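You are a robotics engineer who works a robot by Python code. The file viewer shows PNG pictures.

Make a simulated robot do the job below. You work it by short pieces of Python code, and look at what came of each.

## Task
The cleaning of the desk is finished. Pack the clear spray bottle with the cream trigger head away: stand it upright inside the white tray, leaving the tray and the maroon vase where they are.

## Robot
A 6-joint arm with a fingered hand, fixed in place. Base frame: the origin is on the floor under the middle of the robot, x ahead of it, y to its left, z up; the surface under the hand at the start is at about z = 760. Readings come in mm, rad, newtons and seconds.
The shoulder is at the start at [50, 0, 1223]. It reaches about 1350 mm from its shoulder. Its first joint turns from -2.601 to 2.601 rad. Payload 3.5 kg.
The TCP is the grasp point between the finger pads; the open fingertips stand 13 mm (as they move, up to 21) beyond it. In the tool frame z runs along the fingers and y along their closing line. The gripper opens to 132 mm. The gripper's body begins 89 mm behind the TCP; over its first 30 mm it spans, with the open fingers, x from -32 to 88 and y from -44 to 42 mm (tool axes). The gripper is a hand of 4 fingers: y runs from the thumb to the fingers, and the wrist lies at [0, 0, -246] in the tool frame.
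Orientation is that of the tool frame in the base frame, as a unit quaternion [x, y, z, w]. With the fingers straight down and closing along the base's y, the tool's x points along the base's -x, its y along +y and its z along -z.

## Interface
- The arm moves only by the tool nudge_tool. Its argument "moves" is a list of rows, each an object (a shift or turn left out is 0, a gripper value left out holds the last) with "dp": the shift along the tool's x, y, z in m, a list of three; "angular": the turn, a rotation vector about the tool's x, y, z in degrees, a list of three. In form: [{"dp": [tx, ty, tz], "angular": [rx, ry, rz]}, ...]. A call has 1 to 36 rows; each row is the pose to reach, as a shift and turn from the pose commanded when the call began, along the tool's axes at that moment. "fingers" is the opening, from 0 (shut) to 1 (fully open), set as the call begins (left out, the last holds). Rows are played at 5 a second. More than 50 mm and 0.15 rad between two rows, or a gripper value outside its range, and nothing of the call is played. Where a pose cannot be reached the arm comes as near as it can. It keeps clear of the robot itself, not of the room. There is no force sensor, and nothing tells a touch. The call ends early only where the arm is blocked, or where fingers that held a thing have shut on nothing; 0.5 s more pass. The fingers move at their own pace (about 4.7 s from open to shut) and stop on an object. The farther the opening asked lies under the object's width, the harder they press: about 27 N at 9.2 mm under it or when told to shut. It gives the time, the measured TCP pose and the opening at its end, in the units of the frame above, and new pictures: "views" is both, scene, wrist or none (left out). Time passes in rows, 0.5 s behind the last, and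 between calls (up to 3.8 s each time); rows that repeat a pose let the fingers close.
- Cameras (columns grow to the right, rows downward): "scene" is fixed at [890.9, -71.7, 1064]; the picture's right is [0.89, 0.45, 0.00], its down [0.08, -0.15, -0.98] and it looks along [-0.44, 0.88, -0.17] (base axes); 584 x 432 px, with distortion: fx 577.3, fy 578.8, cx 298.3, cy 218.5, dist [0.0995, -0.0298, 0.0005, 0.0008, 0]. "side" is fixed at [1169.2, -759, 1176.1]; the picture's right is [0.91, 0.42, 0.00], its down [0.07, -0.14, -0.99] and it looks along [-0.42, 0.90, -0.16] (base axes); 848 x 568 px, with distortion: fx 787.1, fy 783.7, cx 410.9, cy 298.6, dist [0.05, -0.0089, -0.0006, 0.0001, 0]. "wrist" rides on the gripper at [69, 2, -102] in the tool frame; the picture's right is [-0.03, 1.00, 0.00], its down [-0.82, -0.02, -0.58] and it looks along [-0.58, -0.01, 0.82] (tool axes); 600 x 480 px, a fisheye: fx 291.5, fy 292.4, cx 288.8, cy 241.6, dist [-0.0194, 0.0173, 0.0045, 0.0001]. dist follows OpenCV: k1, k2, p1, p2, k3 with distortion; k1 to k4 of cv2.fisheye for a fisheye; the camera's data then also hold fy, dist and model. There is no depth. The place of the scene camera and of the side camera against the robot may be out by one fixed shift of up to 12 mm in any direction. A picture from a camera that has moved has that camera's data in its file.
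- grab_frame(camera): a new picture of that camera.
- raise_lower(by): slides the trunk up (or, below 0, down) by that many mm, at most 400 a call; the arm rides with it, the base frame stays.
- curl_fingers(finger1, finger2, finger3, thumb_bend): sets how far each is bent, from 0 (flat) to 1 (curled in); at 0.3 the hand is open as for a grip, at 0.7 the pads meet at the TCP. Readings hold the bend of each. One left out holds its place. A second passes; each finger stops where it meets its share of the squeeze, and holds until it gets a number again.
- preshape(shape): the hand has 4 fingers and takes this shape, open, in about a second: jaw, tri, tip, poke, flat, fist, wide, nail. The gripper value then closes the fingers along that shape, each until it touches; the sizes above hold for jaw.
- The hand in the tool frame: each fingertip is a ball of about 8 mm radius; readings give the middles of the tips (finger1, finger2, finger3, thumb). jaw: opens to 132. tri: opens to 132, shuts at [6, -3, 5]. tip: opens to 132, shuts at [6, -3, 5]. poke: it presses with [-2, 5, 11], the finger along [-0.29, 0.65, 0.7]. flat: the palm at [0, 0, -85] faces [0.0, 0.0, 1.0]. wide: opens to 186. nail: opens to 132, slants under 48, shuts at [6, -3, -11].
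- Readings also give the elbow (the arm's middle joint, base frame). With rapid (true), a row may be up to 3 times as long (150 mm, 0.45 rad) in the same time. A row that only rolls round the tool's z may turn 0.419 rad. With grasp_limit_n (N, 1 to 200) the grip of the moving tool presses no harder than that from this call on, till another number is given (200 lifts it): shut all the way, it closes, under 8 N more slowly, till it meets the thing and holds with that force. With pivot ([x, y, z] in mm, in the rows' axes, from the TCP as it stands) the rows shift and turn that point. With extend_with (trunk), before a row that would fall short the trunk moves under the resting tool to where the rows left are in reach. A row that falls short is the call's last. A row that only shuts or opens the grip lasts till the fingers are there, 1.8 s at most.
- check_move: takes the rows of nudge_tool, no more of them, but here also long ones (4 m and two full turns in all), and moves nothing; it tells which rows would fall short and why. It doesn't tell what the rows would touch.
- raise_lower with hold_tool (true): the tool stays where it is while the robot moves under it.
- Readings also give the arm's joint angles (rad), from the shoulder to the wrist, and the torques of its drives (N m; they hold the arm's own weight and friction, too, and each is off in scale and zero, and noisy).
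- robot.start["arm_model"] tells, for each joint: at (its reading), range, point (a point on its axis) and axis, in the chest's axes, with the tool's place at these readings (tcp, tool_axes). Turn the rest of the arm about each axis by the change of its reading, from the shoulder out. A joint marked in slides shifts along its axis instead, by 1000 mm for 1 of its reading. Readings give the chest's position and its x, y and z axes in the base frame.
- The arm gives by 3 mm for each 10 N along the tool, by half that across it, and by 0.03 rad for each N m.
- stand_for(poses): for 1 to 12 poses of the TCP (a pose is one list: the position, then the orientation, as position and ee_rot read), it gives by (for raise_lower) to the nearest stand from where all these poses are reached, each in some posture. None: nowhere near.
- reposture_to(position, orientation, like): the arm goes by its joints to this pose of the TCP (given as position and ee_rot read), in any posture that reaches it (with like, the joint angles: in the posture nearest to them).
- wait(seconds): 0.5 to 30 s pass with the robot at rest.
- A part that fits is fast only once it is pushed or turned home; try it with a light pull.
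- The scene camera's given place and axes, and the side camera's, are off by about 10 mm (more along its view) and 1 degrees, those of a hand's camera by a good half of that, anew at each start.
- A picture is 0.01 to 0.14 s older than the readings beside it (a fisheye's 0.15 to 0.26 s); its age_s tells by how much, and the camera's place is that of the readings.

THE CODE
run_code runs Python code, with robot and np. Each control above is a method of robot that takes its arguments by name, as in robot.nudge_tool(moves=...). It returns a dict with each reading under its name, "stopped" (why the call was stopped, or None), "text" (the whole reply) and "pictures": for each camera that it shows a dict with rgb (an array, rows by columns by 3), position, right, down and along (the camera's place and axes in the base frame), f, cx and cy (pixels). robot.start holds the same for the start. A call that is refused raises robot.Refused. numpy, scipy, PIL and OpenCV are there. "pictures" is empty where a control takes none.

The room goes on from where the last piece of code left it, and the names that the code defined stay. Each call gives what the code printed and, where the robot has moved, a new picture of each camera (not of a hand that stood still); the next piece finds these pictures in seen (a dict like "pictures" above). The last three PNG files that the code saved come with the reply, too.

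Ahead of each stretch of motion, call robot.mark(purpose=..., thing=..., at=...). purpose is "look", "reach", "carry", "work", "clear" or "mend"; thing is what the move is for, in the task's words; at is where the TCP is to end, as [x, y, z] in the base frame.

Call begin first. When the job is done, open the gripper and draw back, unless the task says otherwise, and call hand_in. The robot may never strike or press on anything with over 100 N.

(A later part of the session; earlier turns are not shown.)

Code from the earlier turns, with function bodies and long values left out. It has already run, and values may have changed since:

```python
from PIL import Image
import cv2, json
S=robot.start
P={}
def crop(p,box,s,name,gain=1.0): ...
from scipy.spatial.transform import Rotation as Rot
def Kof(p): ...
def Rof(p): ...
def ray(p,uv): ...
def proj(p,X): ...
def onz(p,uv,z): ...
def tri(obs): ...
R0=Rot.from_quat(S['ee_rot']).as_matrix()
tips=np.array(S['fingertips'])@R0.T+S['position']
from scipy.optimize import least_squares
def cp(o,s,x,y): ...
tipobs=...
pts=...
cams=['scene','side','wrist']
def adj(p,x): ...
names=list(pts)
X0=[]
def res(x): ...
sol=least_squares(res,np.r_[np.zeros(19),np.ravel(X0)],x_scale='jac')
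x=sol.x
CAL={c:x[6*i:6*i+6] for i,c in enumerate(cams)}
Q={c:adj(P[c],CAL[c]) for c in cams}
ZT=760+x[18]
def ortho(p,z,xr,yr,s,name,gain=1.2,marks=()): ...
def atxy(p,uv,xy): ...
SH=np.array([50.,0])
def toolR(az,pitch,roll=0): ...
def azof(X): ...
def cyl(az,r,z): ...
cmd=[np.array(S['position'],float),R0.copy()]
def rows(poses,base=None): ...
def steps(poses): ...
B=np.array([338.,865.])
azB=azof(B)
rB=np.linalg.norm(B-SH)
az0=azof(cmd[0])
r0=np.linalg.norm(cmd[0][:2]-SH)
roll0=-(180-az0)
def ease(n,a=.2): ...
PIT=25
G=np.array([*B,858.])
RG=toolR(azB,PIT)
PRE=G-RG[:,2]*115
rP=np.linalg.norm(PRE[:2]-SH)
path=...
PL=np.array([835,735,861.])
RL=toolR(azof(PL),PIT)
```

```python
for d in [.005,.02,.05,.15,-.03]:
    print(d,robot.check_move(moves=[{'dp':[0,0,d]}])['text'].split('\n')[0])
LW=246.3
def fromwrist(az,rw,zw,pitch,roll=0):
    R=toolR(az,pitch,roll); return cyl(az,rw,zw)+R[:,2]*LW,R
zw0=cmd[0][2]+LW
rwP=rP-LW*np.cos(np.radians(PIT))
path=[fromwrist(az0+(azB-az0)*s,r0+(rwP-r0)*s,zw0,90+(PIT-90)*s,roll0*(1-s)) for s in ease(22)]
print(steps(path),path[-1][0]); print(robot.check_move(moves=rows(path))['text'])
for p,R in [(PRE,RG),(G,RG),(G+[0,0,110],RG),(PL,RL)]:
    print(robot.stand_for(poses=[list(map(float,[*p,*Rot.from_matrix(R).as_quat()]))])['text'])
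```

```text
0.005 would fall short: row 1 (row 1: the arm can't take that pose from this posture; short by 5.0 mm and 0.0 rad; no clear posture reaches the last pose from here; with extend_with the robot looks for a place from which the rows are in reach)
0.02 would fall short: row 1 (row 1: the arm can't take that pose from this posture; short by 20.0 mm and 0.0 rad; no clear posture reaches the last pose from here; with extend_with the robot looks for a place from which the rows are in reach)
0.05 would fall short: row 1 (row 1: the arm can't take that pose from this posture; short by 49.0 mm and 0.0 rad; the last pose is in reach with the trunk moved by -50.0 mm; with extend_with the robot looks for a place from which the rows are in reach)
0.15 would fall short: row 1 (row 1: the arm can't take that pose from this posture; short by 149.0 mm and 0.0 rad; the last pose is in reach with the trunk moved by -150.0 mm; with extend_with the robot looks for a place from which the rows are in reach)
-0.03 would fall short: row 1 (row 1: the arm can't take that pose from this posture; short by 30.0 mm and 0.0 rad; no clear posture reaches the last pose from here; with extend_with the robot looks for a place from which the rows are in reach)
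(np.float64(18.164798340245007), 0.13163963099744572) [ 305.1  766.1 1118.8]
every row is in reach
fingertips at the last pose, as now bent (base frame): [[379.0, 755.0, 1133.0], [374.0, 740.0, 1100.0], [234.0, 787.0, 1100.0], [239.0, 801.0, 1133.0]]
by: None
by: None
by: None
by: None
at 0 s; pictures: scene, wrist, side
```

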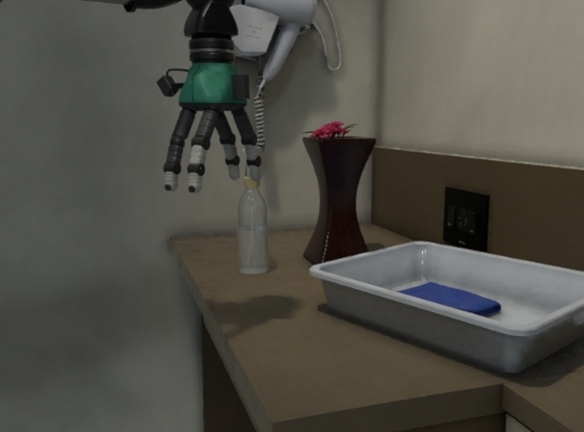

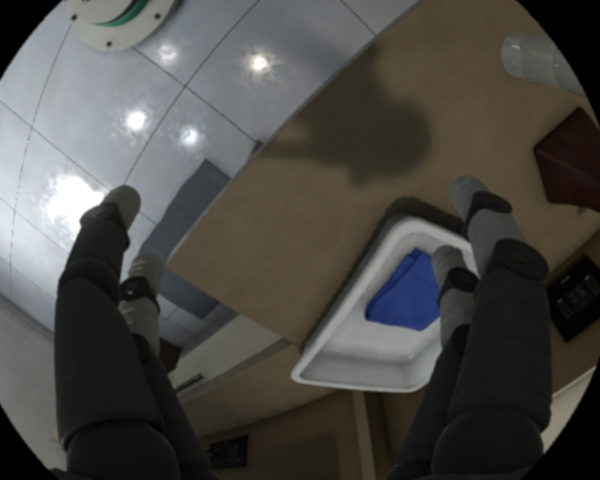

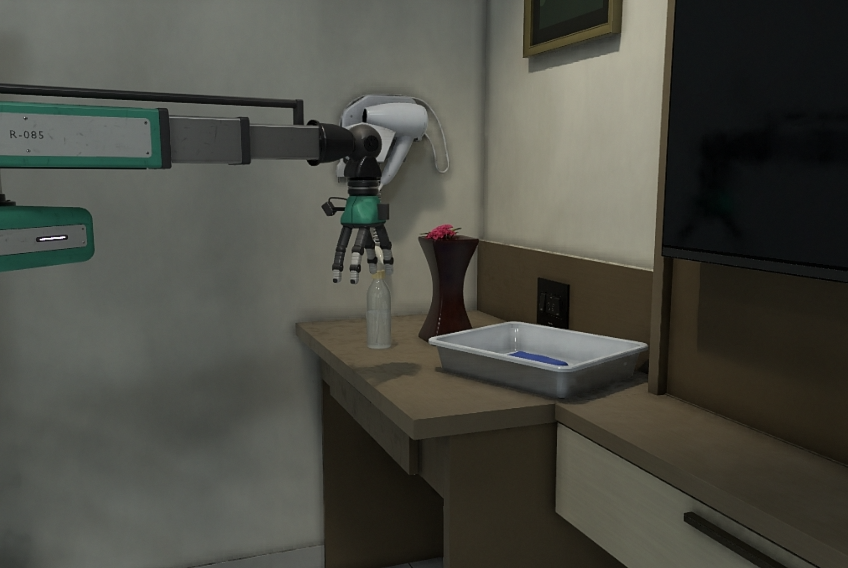

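```python
PIT=22
ZG=858.
RG=toolR(azB,PIT); G=np.array([*B,ZG])
rwP=rB-110-LW*np.cos(np.radians(PIT))
path=[fromwrist(az0+(azB-az0)*s,r0+(rwP-r0)*s,zw0,90+(PIT-90)*s,roll0*(1-s)) for s in ease(21)]
print(steps(path)); chk=robot.check_move(moves=rows(path))['text']; print(chk)
def show(r):
    for k in ['stopped','t','position','ee_rot','grip_width','bend','fingertips','joint angles','joint torques','chest position']: print(k,r.get(k))
def go(path,**kw):
    r=robot.nudge_tool(moves=rows(path),**kw); cmd[0],cmd[1]=path[-1][0].copy(),path[-1][1].copy(); show(r); return r
def lift(by):
    r=robot.raise_lower(by=float(by)); cmd[0]=cmd[0]+[0,0,by]; show(r); return r
if chk.startswith('every'):
    robot.mark(purpose='reach',thing='clear spray bottle',at=[float(v) for v in G])
    r=go(path,fingers=0.8); print(cmd[0],Rot.from_matrix(cmd[1]).as_quat().round(4).tolist())
```

```text
(np.float64(19.66659760055944), 0.14005452283827197)
every row is in reach
fingertips at the last pose, as now bent (base frame): [[377.0, 748.0, 1145.0], [373.0, 736.0, 1112.0], [232.0, 782.0, 1112.0], [237.0, 795.0, 1145.0]]
stopped None
t 4.7
position [304.2, 760.2, 1130.1]
ee_rot [0.673, 0.483, 0.453, -0.328]
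grip_width 104.3
bend [0.38, 0.38, 0.38, 0.39]
fingertips [[18.3, 61.2, 5.0], [-17.7, 60.9, 5.3], [-17.7, -60.8, 5.3], [17.9, -60.6, 4.2]]
joint angles [-1.25, 0.0, 0.047, 0.047, 0.0, -0.384, 1.574]
joint torques [0.31, -0.08, -0.32, -0.24, 0.09, 1.1, -0.03]
chest position [0.7, -0.4, 1222.9]
[ 303.3  760.6 1130.6] [0.6725, 0.4849, 0.4536, -0.327]
at 5 s; pictures: scene, wrist, side
```

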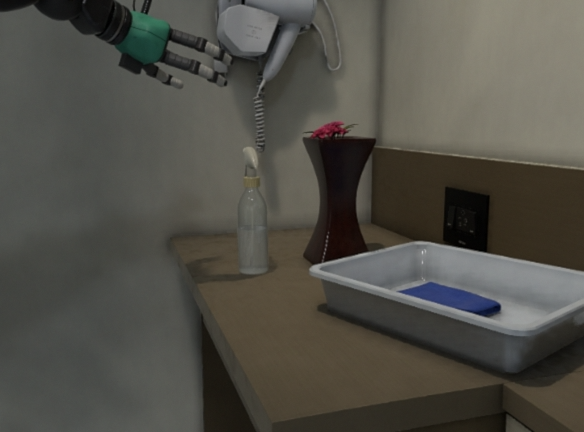

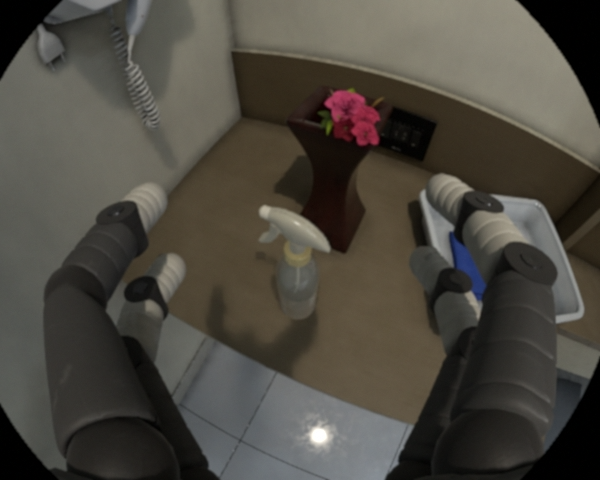

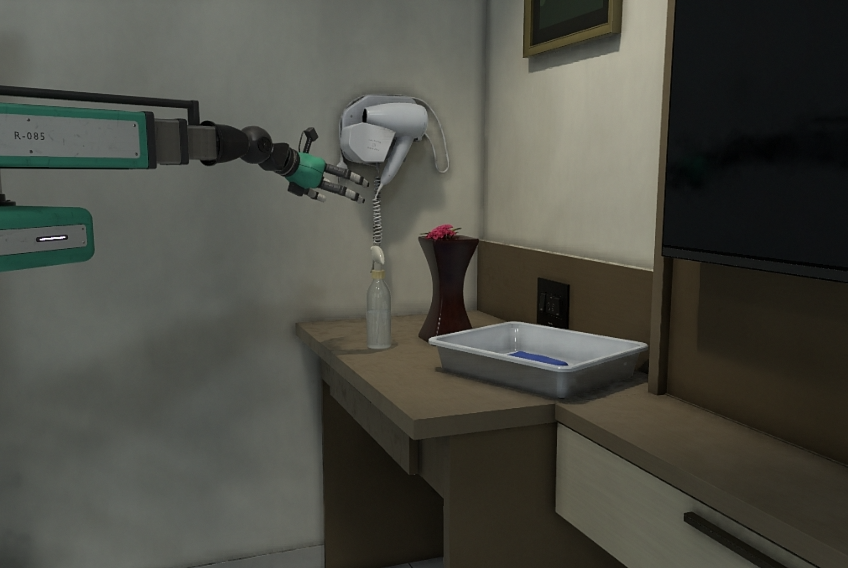

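```python
Q1={c:adj(seen[c],CAL[c]) for c in cams}
def overlay(p,box,s,name,curves,gain=1.4):
    im=Image.fromarray(np.clip(p['rgb']*gain,0,255).astype(np.uint8)).crop(box)
    im=np.array(im.resize((im.width*s,im.height*s),Image.BICUBIC))
    for C in curves:
        for u in (proj(p,C)-box[:2]+.5)*s-.5: cv2.circle(im,(int(round(u[0])),int(round(u[1]))),1,(255,0,0),-1)
    Image.fromarray(im).save(name)
def ring(c,z,r,n=40):
    a=np.linspace(0,2*np.pi,n,endpoint=False); return np.c_[c[0]+r*np.cos(a),c[1]+r*np.sin(a),np.full(n,z)]
def bottle(c,z0=760): return [ring(c,z0+3,28.5),ring(c,z0+87,28.5),ring(c,z0+120,28.5),ring(c,z0+164,15),ring(c,z0+184,15)]
overlay(Q1['wrist'],(230,185,370,335),6,'a.png',bottle(B))
overlay(Q1['scene'],(190,135,330,285),6,'b.png',bottle(B))
print(tri([(Q1['wrist'],(328,249)),(Q1['scene'],(256.5,168))]))
print(onz(Q1['wrist'],(261,211),993))
crop(Q1['wrist'],(400,160,600,340),5,'c.png',1.3)
```

```text
(array([365.7, 838.4, 963.2]), [array([ 0.2, -0.4]), array([-0.2,  0.1])])
[309.5 887.9 993. ]
at 5 s; pictures: a.png, b.png, c.png
```

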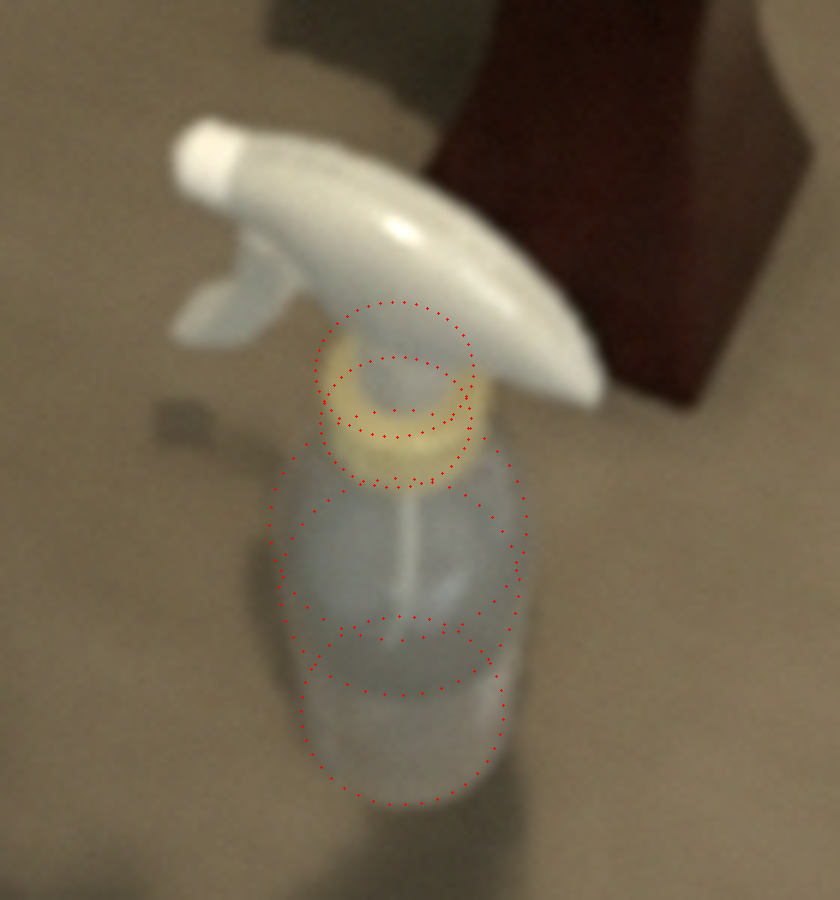

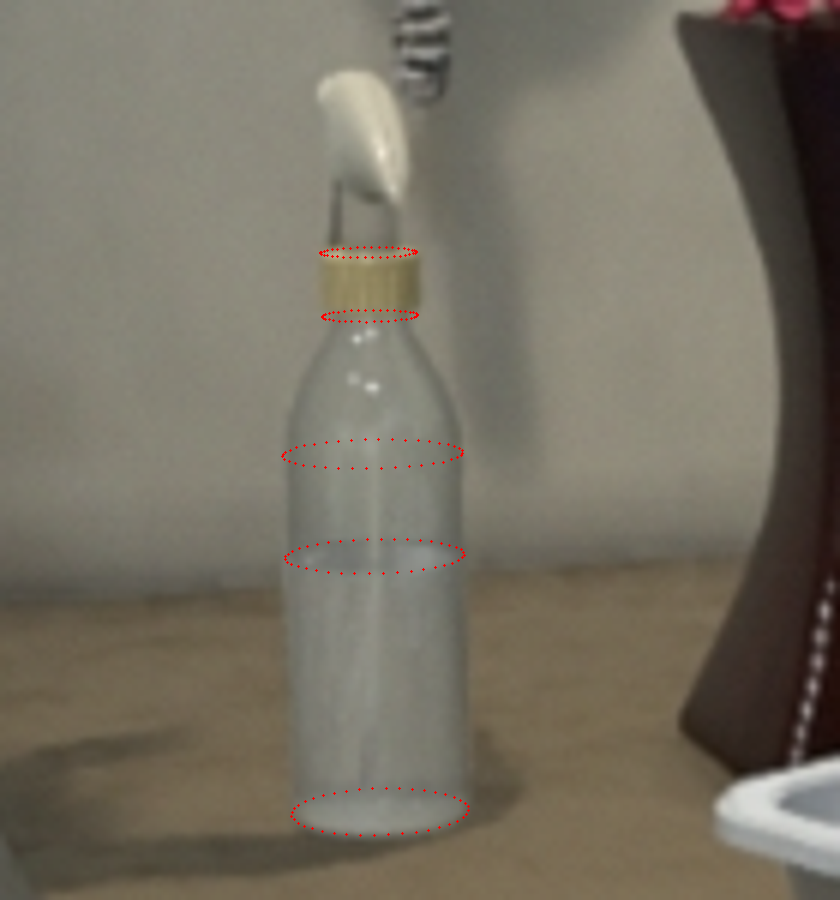

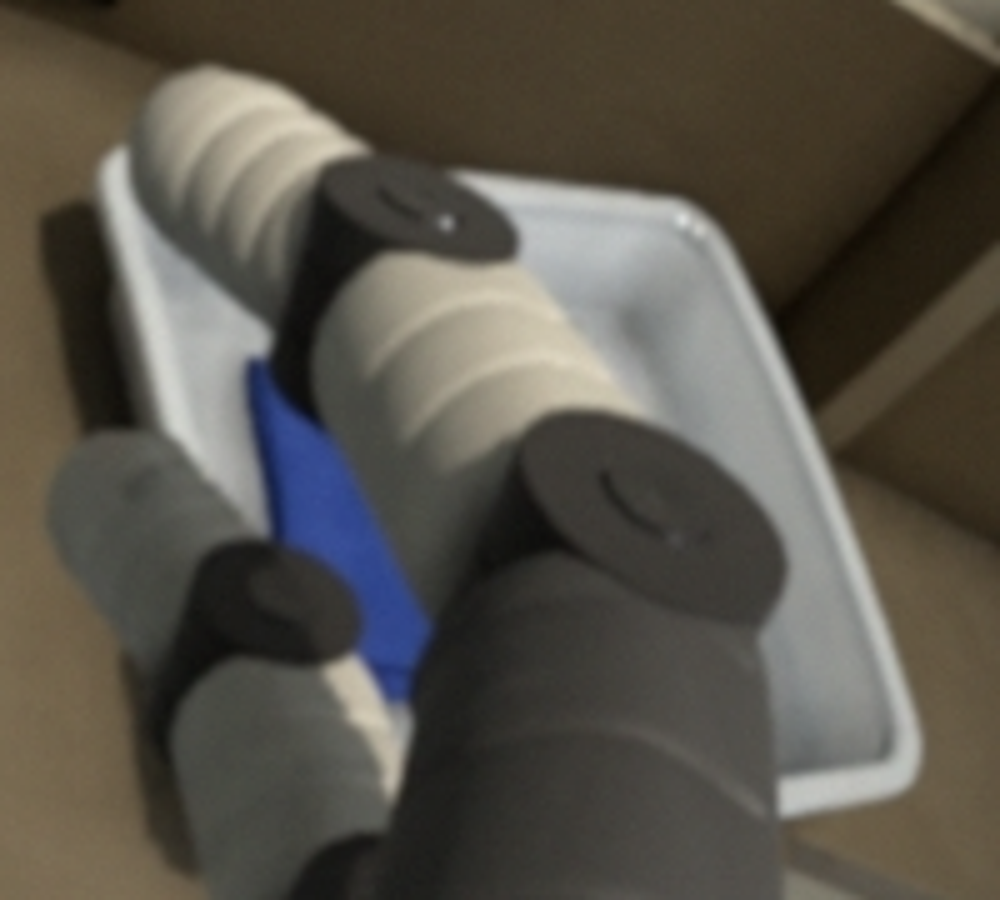

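```python
B=np.array([339.3,864.3]); G=np.array([*B,ZG])
robot.mark(purpose='reach',thing='clear spray bottle',at=[float(v) for v in G])
r=lift(-271)
```

```text
stopped None
t 8.3
position [303.7, 760.8, 858.4]
ee_rot [0.673, 0.484, 0.453, -0.327]
grip_width 104.3
bend [0.38, 0.38, 0.38, 0.39]
fingertips [[18.3, 61.2, 5.0], [-17.7, 60.9, 5.3], [-17.7, -60.8, 5.3], [17.9, -60.6, 4.2]]
joint angles [-1.248, 0.0, 0.047, 0.047, 0.002, -0.384, 1.573]
joint torques [-0.13, -0.08, 0.28, 0.29, -0.01, 0.95, 0.03]
chest position [0.6, 0.9, 950.7]
at 8 s; pictures: scene, wrist, side
```

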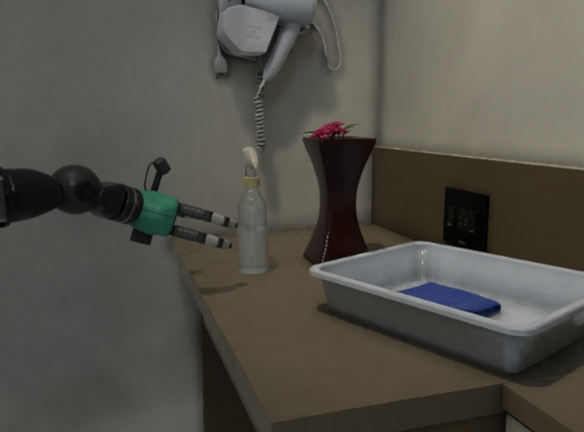

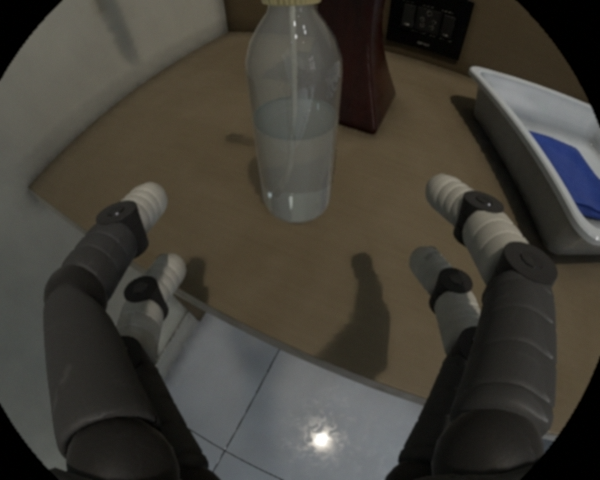

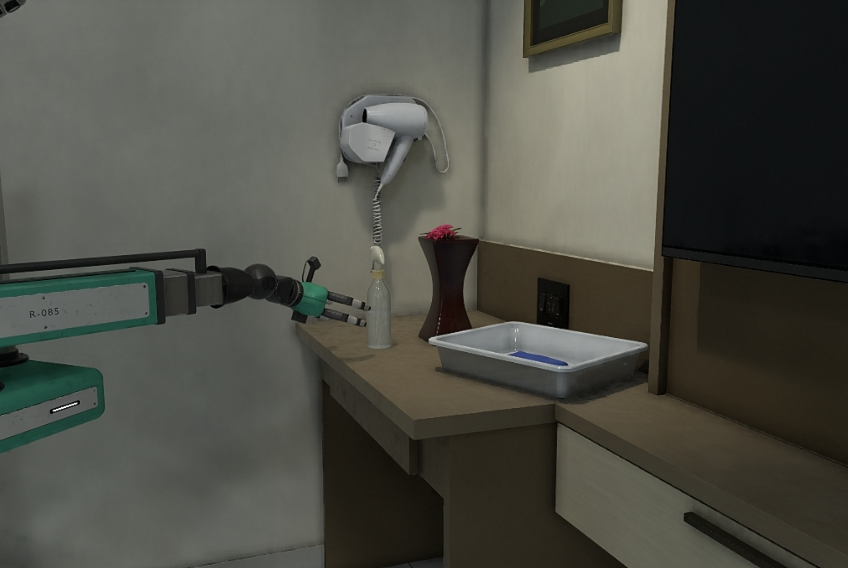

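```python
Q2={c:adj(seen[c],CAL[c]) for c in cams}
overlay(Q2['wrist'],(200,0,400,240),4,'a.png',bottle(B))
Rm=Rot.from_quat(r['ee_rot']).as_matrix(); tp=np.array(r['fingertips'])@Rm.T+r['position']
overlay(Q2['scene'],(110,135,290,285),6,'b.png',bottle(B)+[tp])
azB=azof(B); rB=np.linalg.norm(B-SH)
az1=azof(cmd[0]); r1=np.linalg.norm(cmd[0][:2]-SH)
path=[(cyl(az1+(azB-az1)*s,r1+(rB-2-r1)*s,cmd[0][2]),toolR(az1+(azB-az1)*s,PIT)) for s in ease(8,.35)]
print(steps(path),path[-1][0]); print(robot.check_move(moves=rows(path))['text'])
```

```text
(np.float64(20.665636599014228), 0.00030606418606510087) [338.7 862.4 859.6]
every row is in reach
fingertips at the last pose, as now bent (base frame): [[400.0, 854.0, 874.0], [396.0, 841.0, 840.0], [280.0, 880.0, 840.0], [285.0, 893.0, 874.0]]
at 8 s; pictures: scene, wrist, side, a.png, b.png
```

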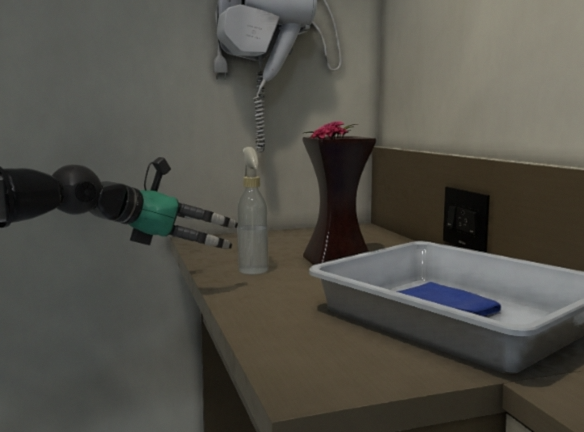

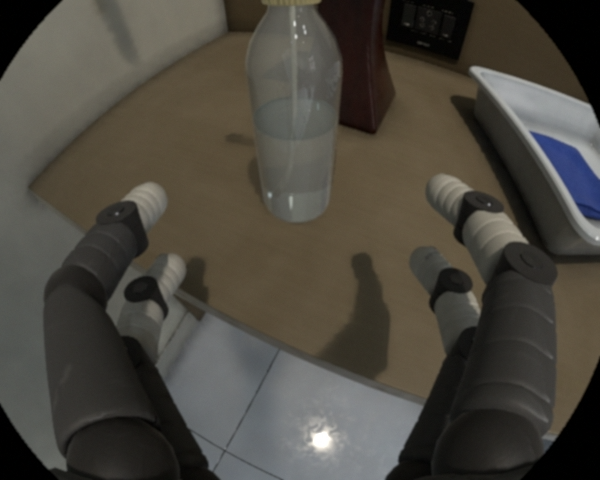

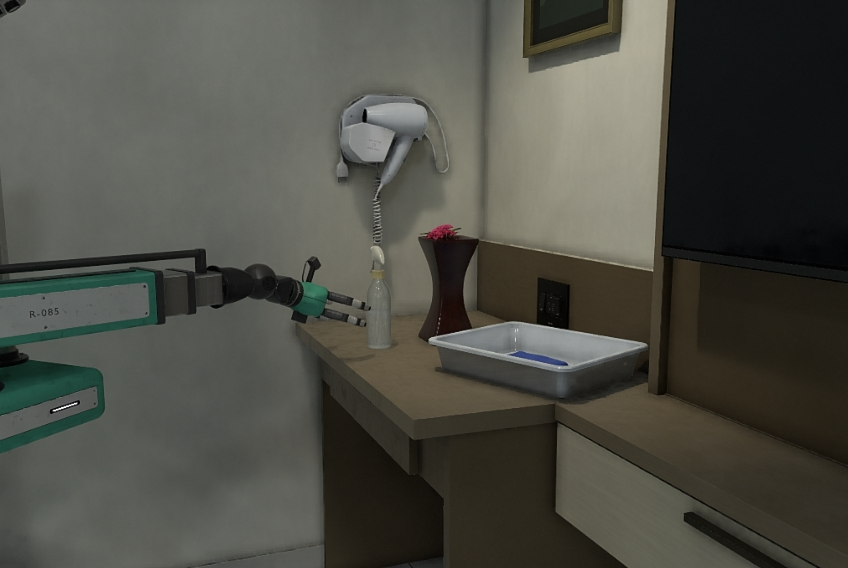

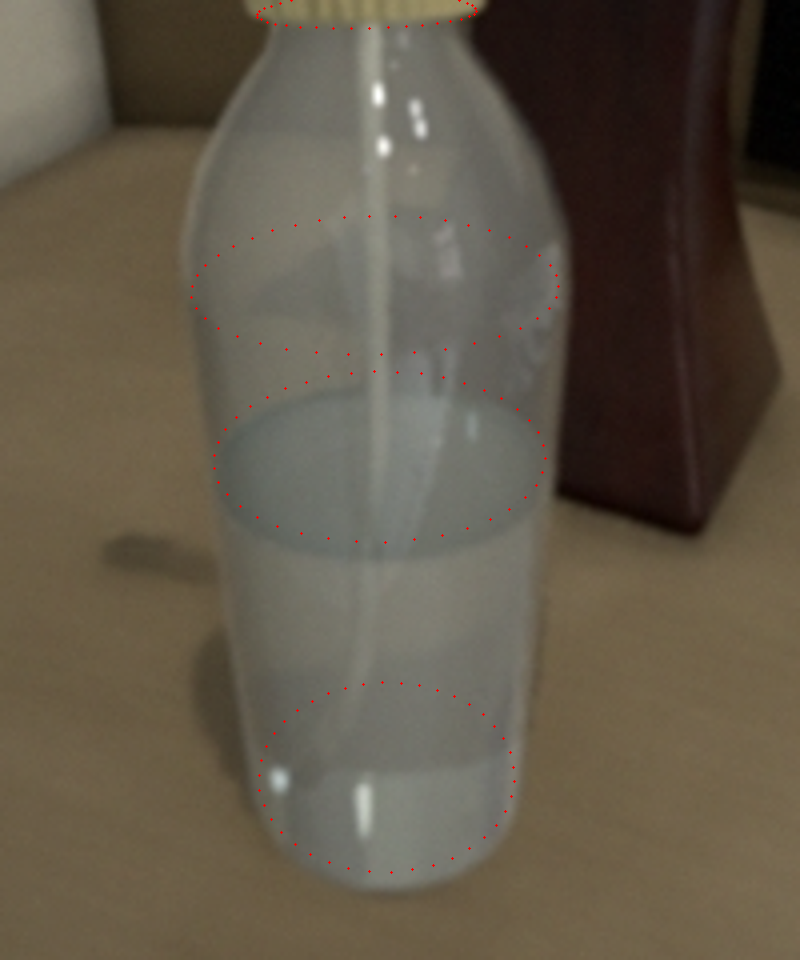

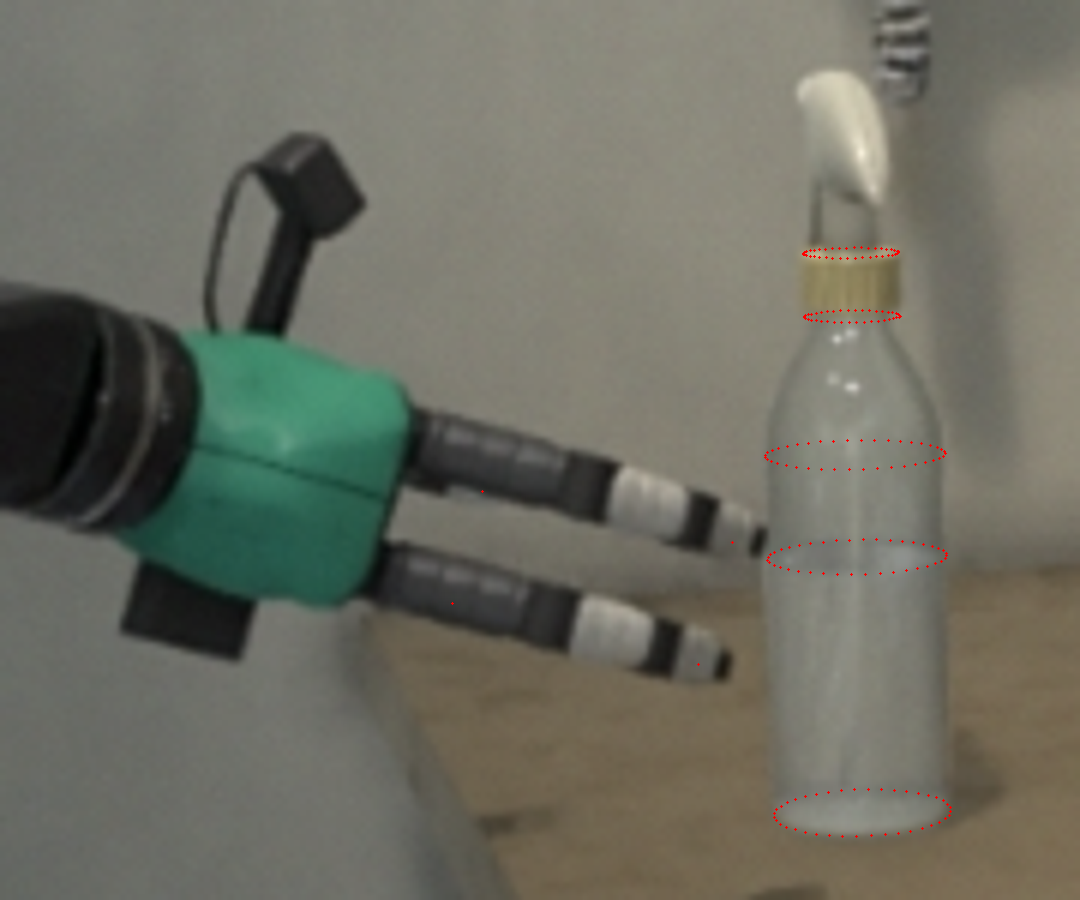

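```python
B=np.array([338.7,862.0]); azB=azof(B); rB=np.linalg.norm(B-SH)
path=[(cyl(az1+(azB-az1)*s,r1+(rB-3-r1)*s,cmd[0][2]),toolR(az1+(azB-az1)*s,PIT)) for s in ease(8,.35)]
robot.mark(purpose='reach',thing='clear spray bottle',at=[float(v) for v in path[-1][0]])
r=go(path,fingers=0.62)
if r['stopped'] is None:
    r=go([tuple(cmd)],fingers=0.0,grasp_limit_n=18)
```

```text
stopped None
t 10.4
position [338.8, 858.7, 859.0]
ee_rot [0.674, 0.485, 0.452, -0.326]
grip_width 80.2
bend [0.45, 0.45, 0.45, 0.46]
fingertips [[18.8, 48.3, 4.9], [-18.1, 48.9, 5.3], [-17.8, -48.3, 5.3], [18.6, -49.3, 5.5]]
joint angles [-1.246, 0.0, 0.099, 0.099, 0.009, -0.389, 1.566]
joint torques [0.0, -0.08, -0.21, -0.21, 0.03, 1.09, 0.01]
chest position [0.6, 0.9, 950.7]
stopped None
t 12.3
position [338.7, 858.5, 858.8]
ee_rot [0.674, 0.485, 0.451, -0.327]
grip_width 49.8
bend [0.56, 0.55, 0.55, 0.55]
fingertips [[17.9, 32.8, 5.4], [-18.3, 33.4, 5.4], [-18.0, -33.6, 4.7], [18.7, -32.5, 5.0]]
joint angles [-1.246, 0.0, 0.099, 0.099, 0.007, -0.389, 1.566]
joint torques [0.0, -0.07, 0.32, 0.36, -0.05, 0.74, 0.07]
chest position [0.6, 0.8, 950.7]
at 12 s; pictures: scene, wrist, side
```

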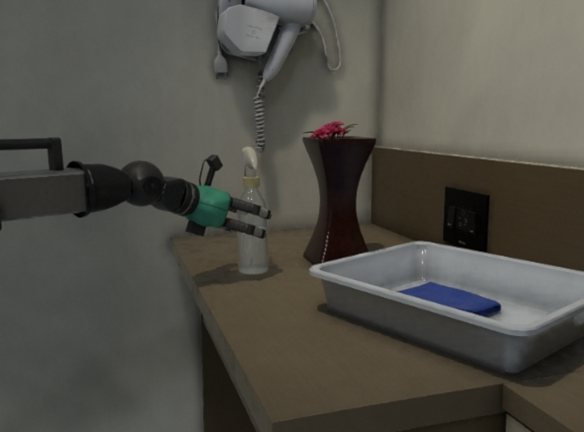

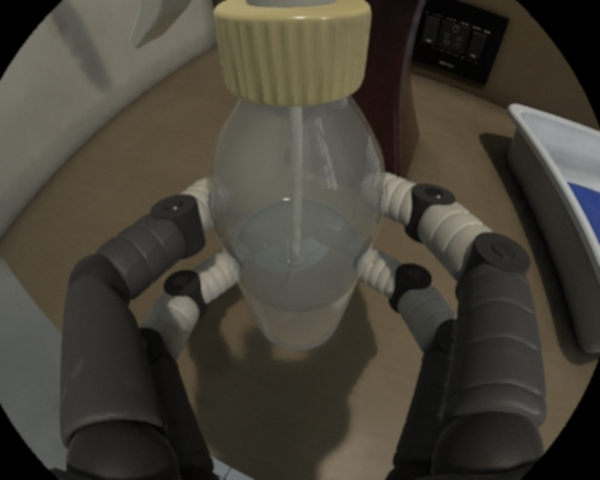

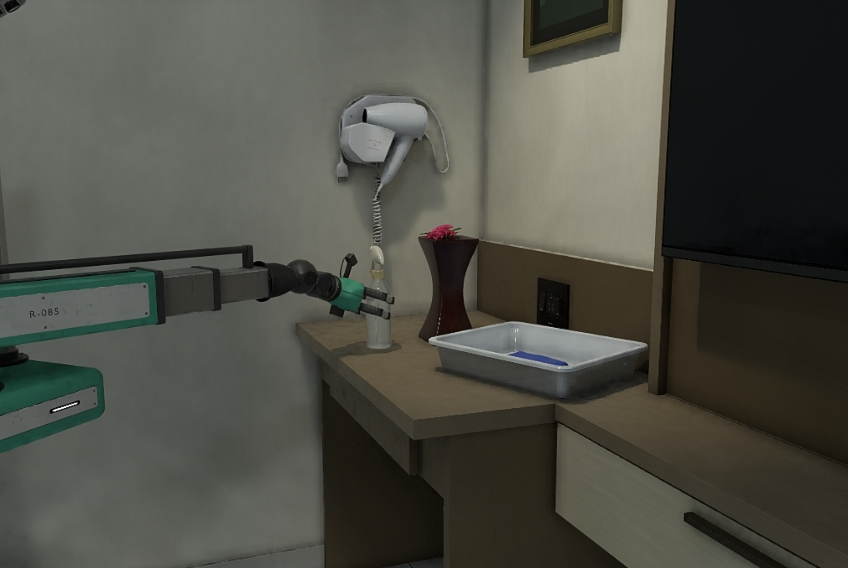

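```python
Q3={c:adj(seen[c],CAL[c]) for c in cams}; rG=r
robot.mark(purpose='carry',thing='clear spray bottle',at=[833.,733.,862.])
r=lift(105)
Q4={c:adj(robot.grab_frame(camera=c)['pictures'][c],CAL[c]) for c in cams}
overlay(Q3['scene'],(170,125,330,285),6,'a.png',bottle(B))
overlay(Q4['scene'],(170,70,330,230),6,'b.png',bottle(B,760+r['position'][2]-rG['position'][2]))
```

```text
stopped None
t 14.0
position [339.2, 860.4, 964.1]
ee_rot [0.675, 0.484, 0.452, -0.326]
grip_width 48.3
bend [0.57, 0.56, 0.55, 0.55]
fingertips [[18.0, 29.9, 4.9], [-18.3, 31.1, 4.6], [-17.4, -31.9, 4.7], [18.4, -30.5, 4.2]]
joint angles [-1.246, 0.0, 0.099, 0.099, 0.009, -0.389, 1.564]
joint torques [0.21, -0.08, -0.33, -0.26, 0.0, 1.77, 0.02]
chest position [0.6, 0.7, 1056.4]
at 14 s; pictures: scene, wrist, side, a.png, b.png
```

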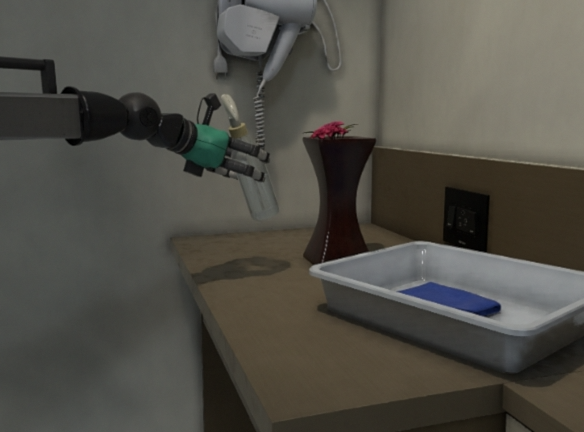

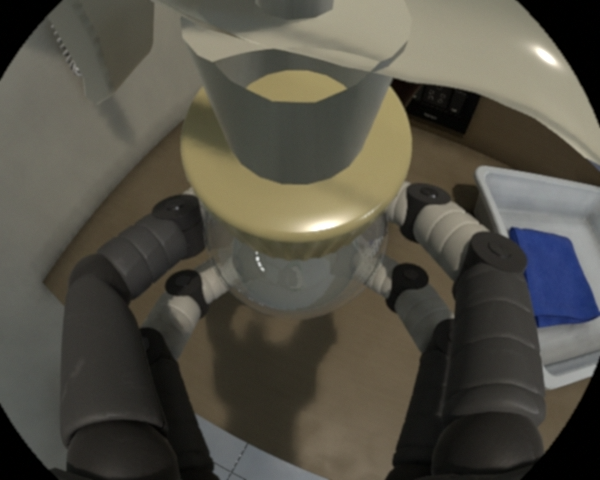

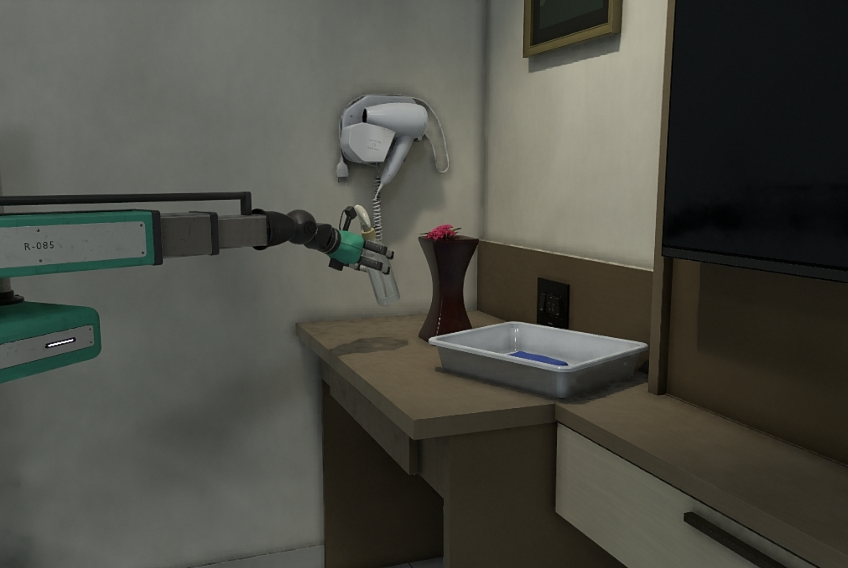

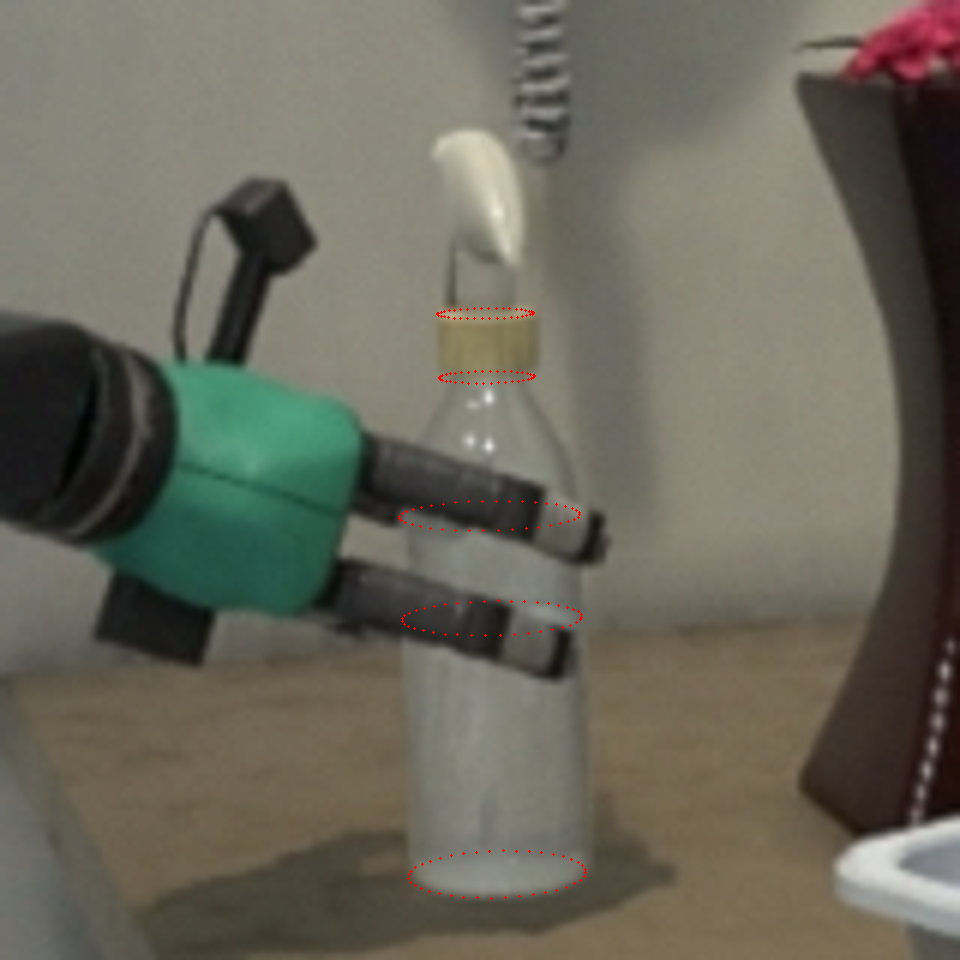

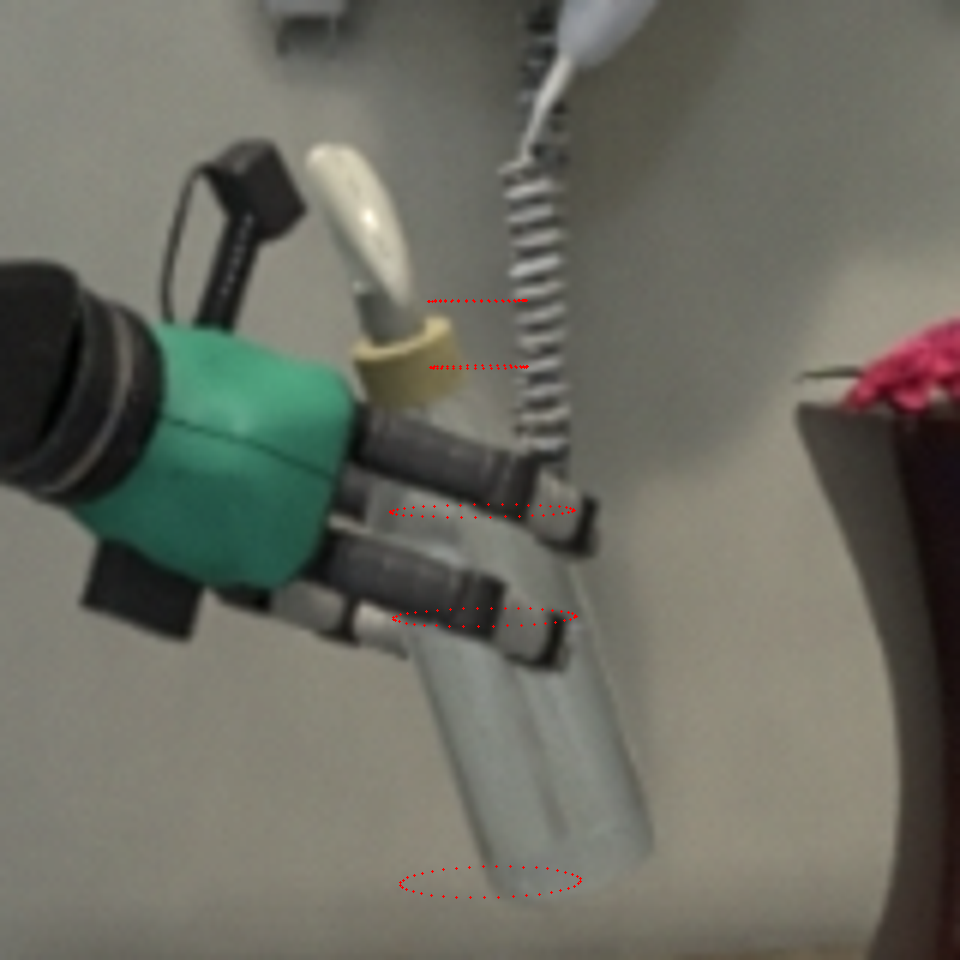

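```python
fr={c:robot.grab_frame(camera=c) for c in cams}
Q5={c:adj(fr[c]['pictures'][c],CAL[c]) for c in cams}
print(fr['wrist']['text'])
print('wrist diff',np.abs(cv2.GaussianBlur(Q5['wrist']['rgb'],(5,5),0).astype(float)-cv2.GaussianBlur(Q4['wrist']['rgb'],(5,5),0)).mean())
crop(Q5['scene'],(180,85,320,230),7,'a.png',1.6)
crop(Q5['side'],(325,195,425,315),9,'b.png',1.5)
crop(Q5['wrist'],(120,0,480,360),3,'c.png',1.5)
```

```text
taken
wrist diff 4.2005081018518515
at 14 s; pictures: a.png, b.png, c.png
```

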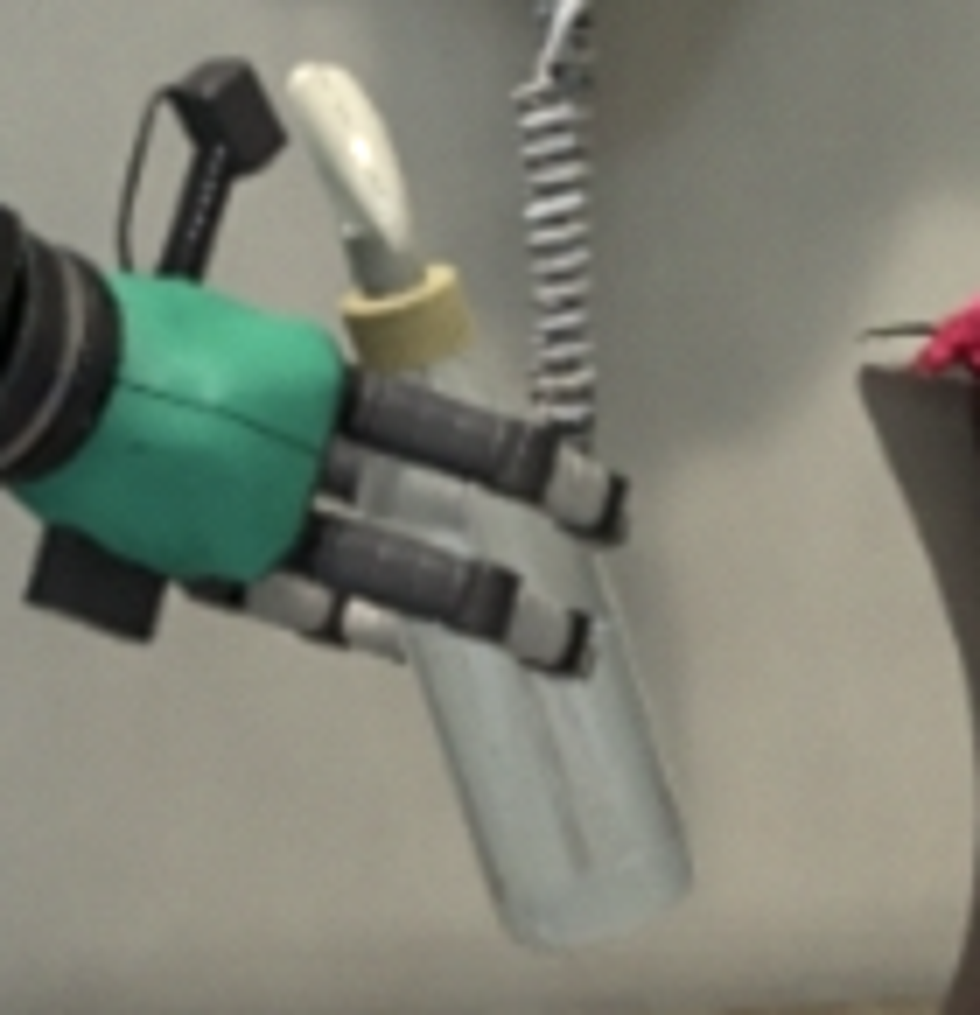

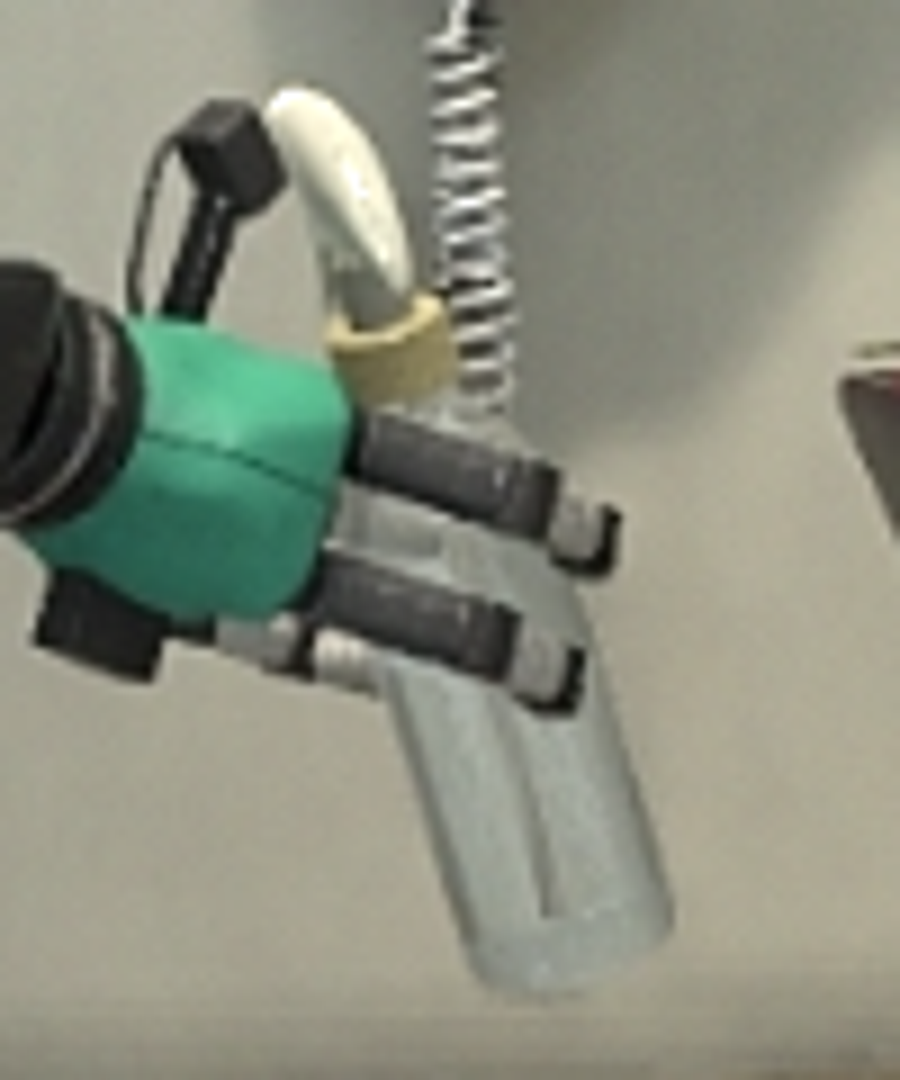

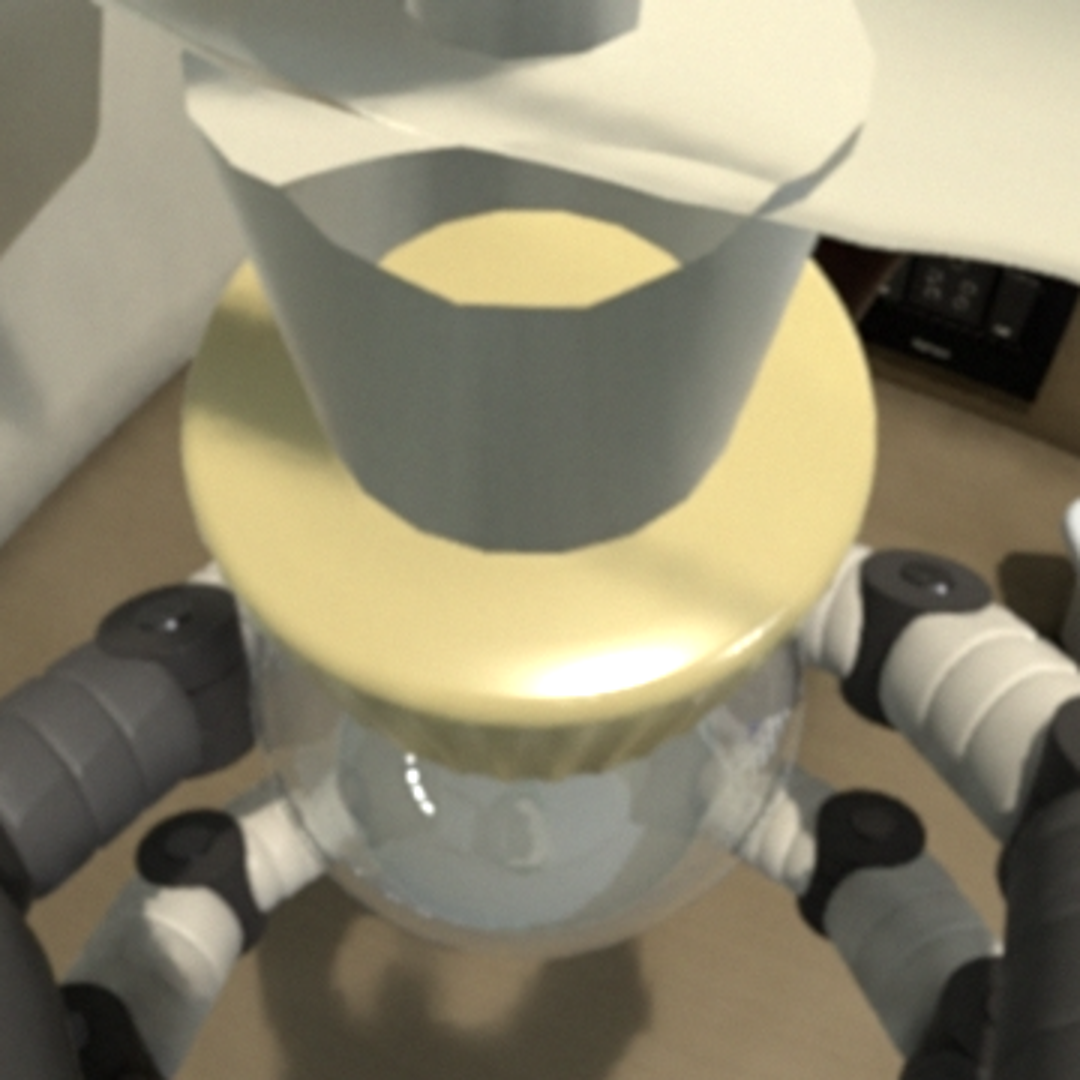

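```python
def axis_of(x):
    a=np.array([x[3],x[4],1.]); return a/np.linalg.norm(a)
def circ(c,a,r,n=360):
    u=np.cross(a,[1,0,0]); u/=np.linalg.norm(u); v=np.cross(a,u); t=np.linspace(0,2*np.pi,n,endpoint=False)
    return c+r*(np.outer(np.cos(t),u)+np.outer(np.sin(t),v))
def fitb(edges,rims,x0,prior=None):
    def f(x):
        a=axis_of(x); out=[]
        for p,uv,R in edges:
            o,d=ray(p,uv); n=np.cross(d,a); n/=np.linalg.norm(n); out.append(abs((x[:3]-o)@n)-R)
        for p,uv,h,R in rims:
            o,d=ray(p,uv); C=circ(x[:3]+a*h,a,R,120)
            U=proj(p,C).astype(np.float64); A=U; Bb=np.roll(U,-1,0); e=Bb-A
            t=np.clip(((uv-A)*e).sum(1)/(e*e).sum(1),0,1); dist=np.linalg.norm(A+e*t[:,None]-uv,axis=1).min()
            sg=-1 if cv2.pointPolygonTest(U.astype(np.float32),(float(uv[0]),float(uv[1])),False)>0 else 1
            out.append(sg*dist*np.linalg.norm(x[:3]+a*h-o)/p['f'])
        if prior: out+=list(prior(x))
        return np.array(out)
    s=least_squares(f,x0,x_scale=[1,1,1,.01,.01],diff_step=None); return s
sc=lambda *a:cp((180,85),7,*a); sd=lambda *a:cp((325,195),9,*a); wr=lambda *a:cp((120,0),3,*a)
RB=28.7;RC=15.7
edges=[(Q5['scene'],sc(*a),RB) for a in[(415,660),(460,795),(500,905),(600,570),(645,715),(690,860)]]+[(Q5['scene'],sc(*a),RC) for a in[(342,315),(358,365),(457,275),(472,335)]]+[(Q5['side'],sd(*a),RB) for a in[(388,700),(430,840),(468,965),(590,620),(635,775),(675,910)]]
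rims=[(Q5['scene'],sc(*a),1,26.5) for a in[(545,948),(620,932),(680,900)]]+[(Q5['side'],sd(*a),1,26.5) for a in[(530,1000),(600,985)]]+[(Q5['wrist'],wr(*a),183,RC) for a in[(182,420),(250,260),(220,575),(340,680),(525,725),(700,685),(830,580),(878,430),(810,258)]]+[(Q5['wrist'],wr(*a),128,28.0) for a in[(255,720),(330,870),(525,960),(740,850),(805,690)]]
s=fitb(edges,rims,np.array([348,892,870,-.12,-.36])); print(s.x[:3],np.round(axis_of(s.x),3).tolist(),s.fun)
Rm=Rot.from_quat(r['ee_rot']).as_matrix(); pm=np.array(r['position'])
aT=Rm.T@axis_of(s.x); bT=Rm.T@(s.x[:3]-pm)
print('tilt',np.degrees(np.arccos(axis_of(s.x)[2])),'axis tool',aT.round(4).tolist(),'bottom tool',bT,'pitch needed',np.degrees(np.arctan2(-aT[2],aT[0])))
def bottle3(b,a): return [circ(b+a*h,a,R,40) for h,R in[(1,26.5),(10,RB),(60,RB),(120,RB),(164,RC),(183,RC)]]
overlay(Q5['scene'],(180,85,320,230),7,'a.png',bottle3(s.x[:3],axis_of(s.x)))
ortho(Q5['wrist'],765,(500,1050),(520,1020),2,'b.png',marks=[(833,733,29)])
```

```text
[352.  894.4 869.5] [-0.125, -0.356, 0.926] [-2.5 -1.6 -1.7 -0.2 -1.1 -2.  -1.8 -1.4  1.8  0.5 -1.8 -0.9 -0.2  0.3
 -0.6 -1.1 -0.3 -1.  -0.1  1.4  1.1  0.5  0.   1.   1.   0.8  0.3 -0.
 -0.3 -0.5  2.2  2.   2.2  0.2  0.5]
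tilt 22.181810299390396 axis tool [0.7137, -0.007, -0.7004] bottom tool [-73.8   1.5  69.4] pitch needed 44.46026518720225
at 14 s; pictures: a.png, b.png
```

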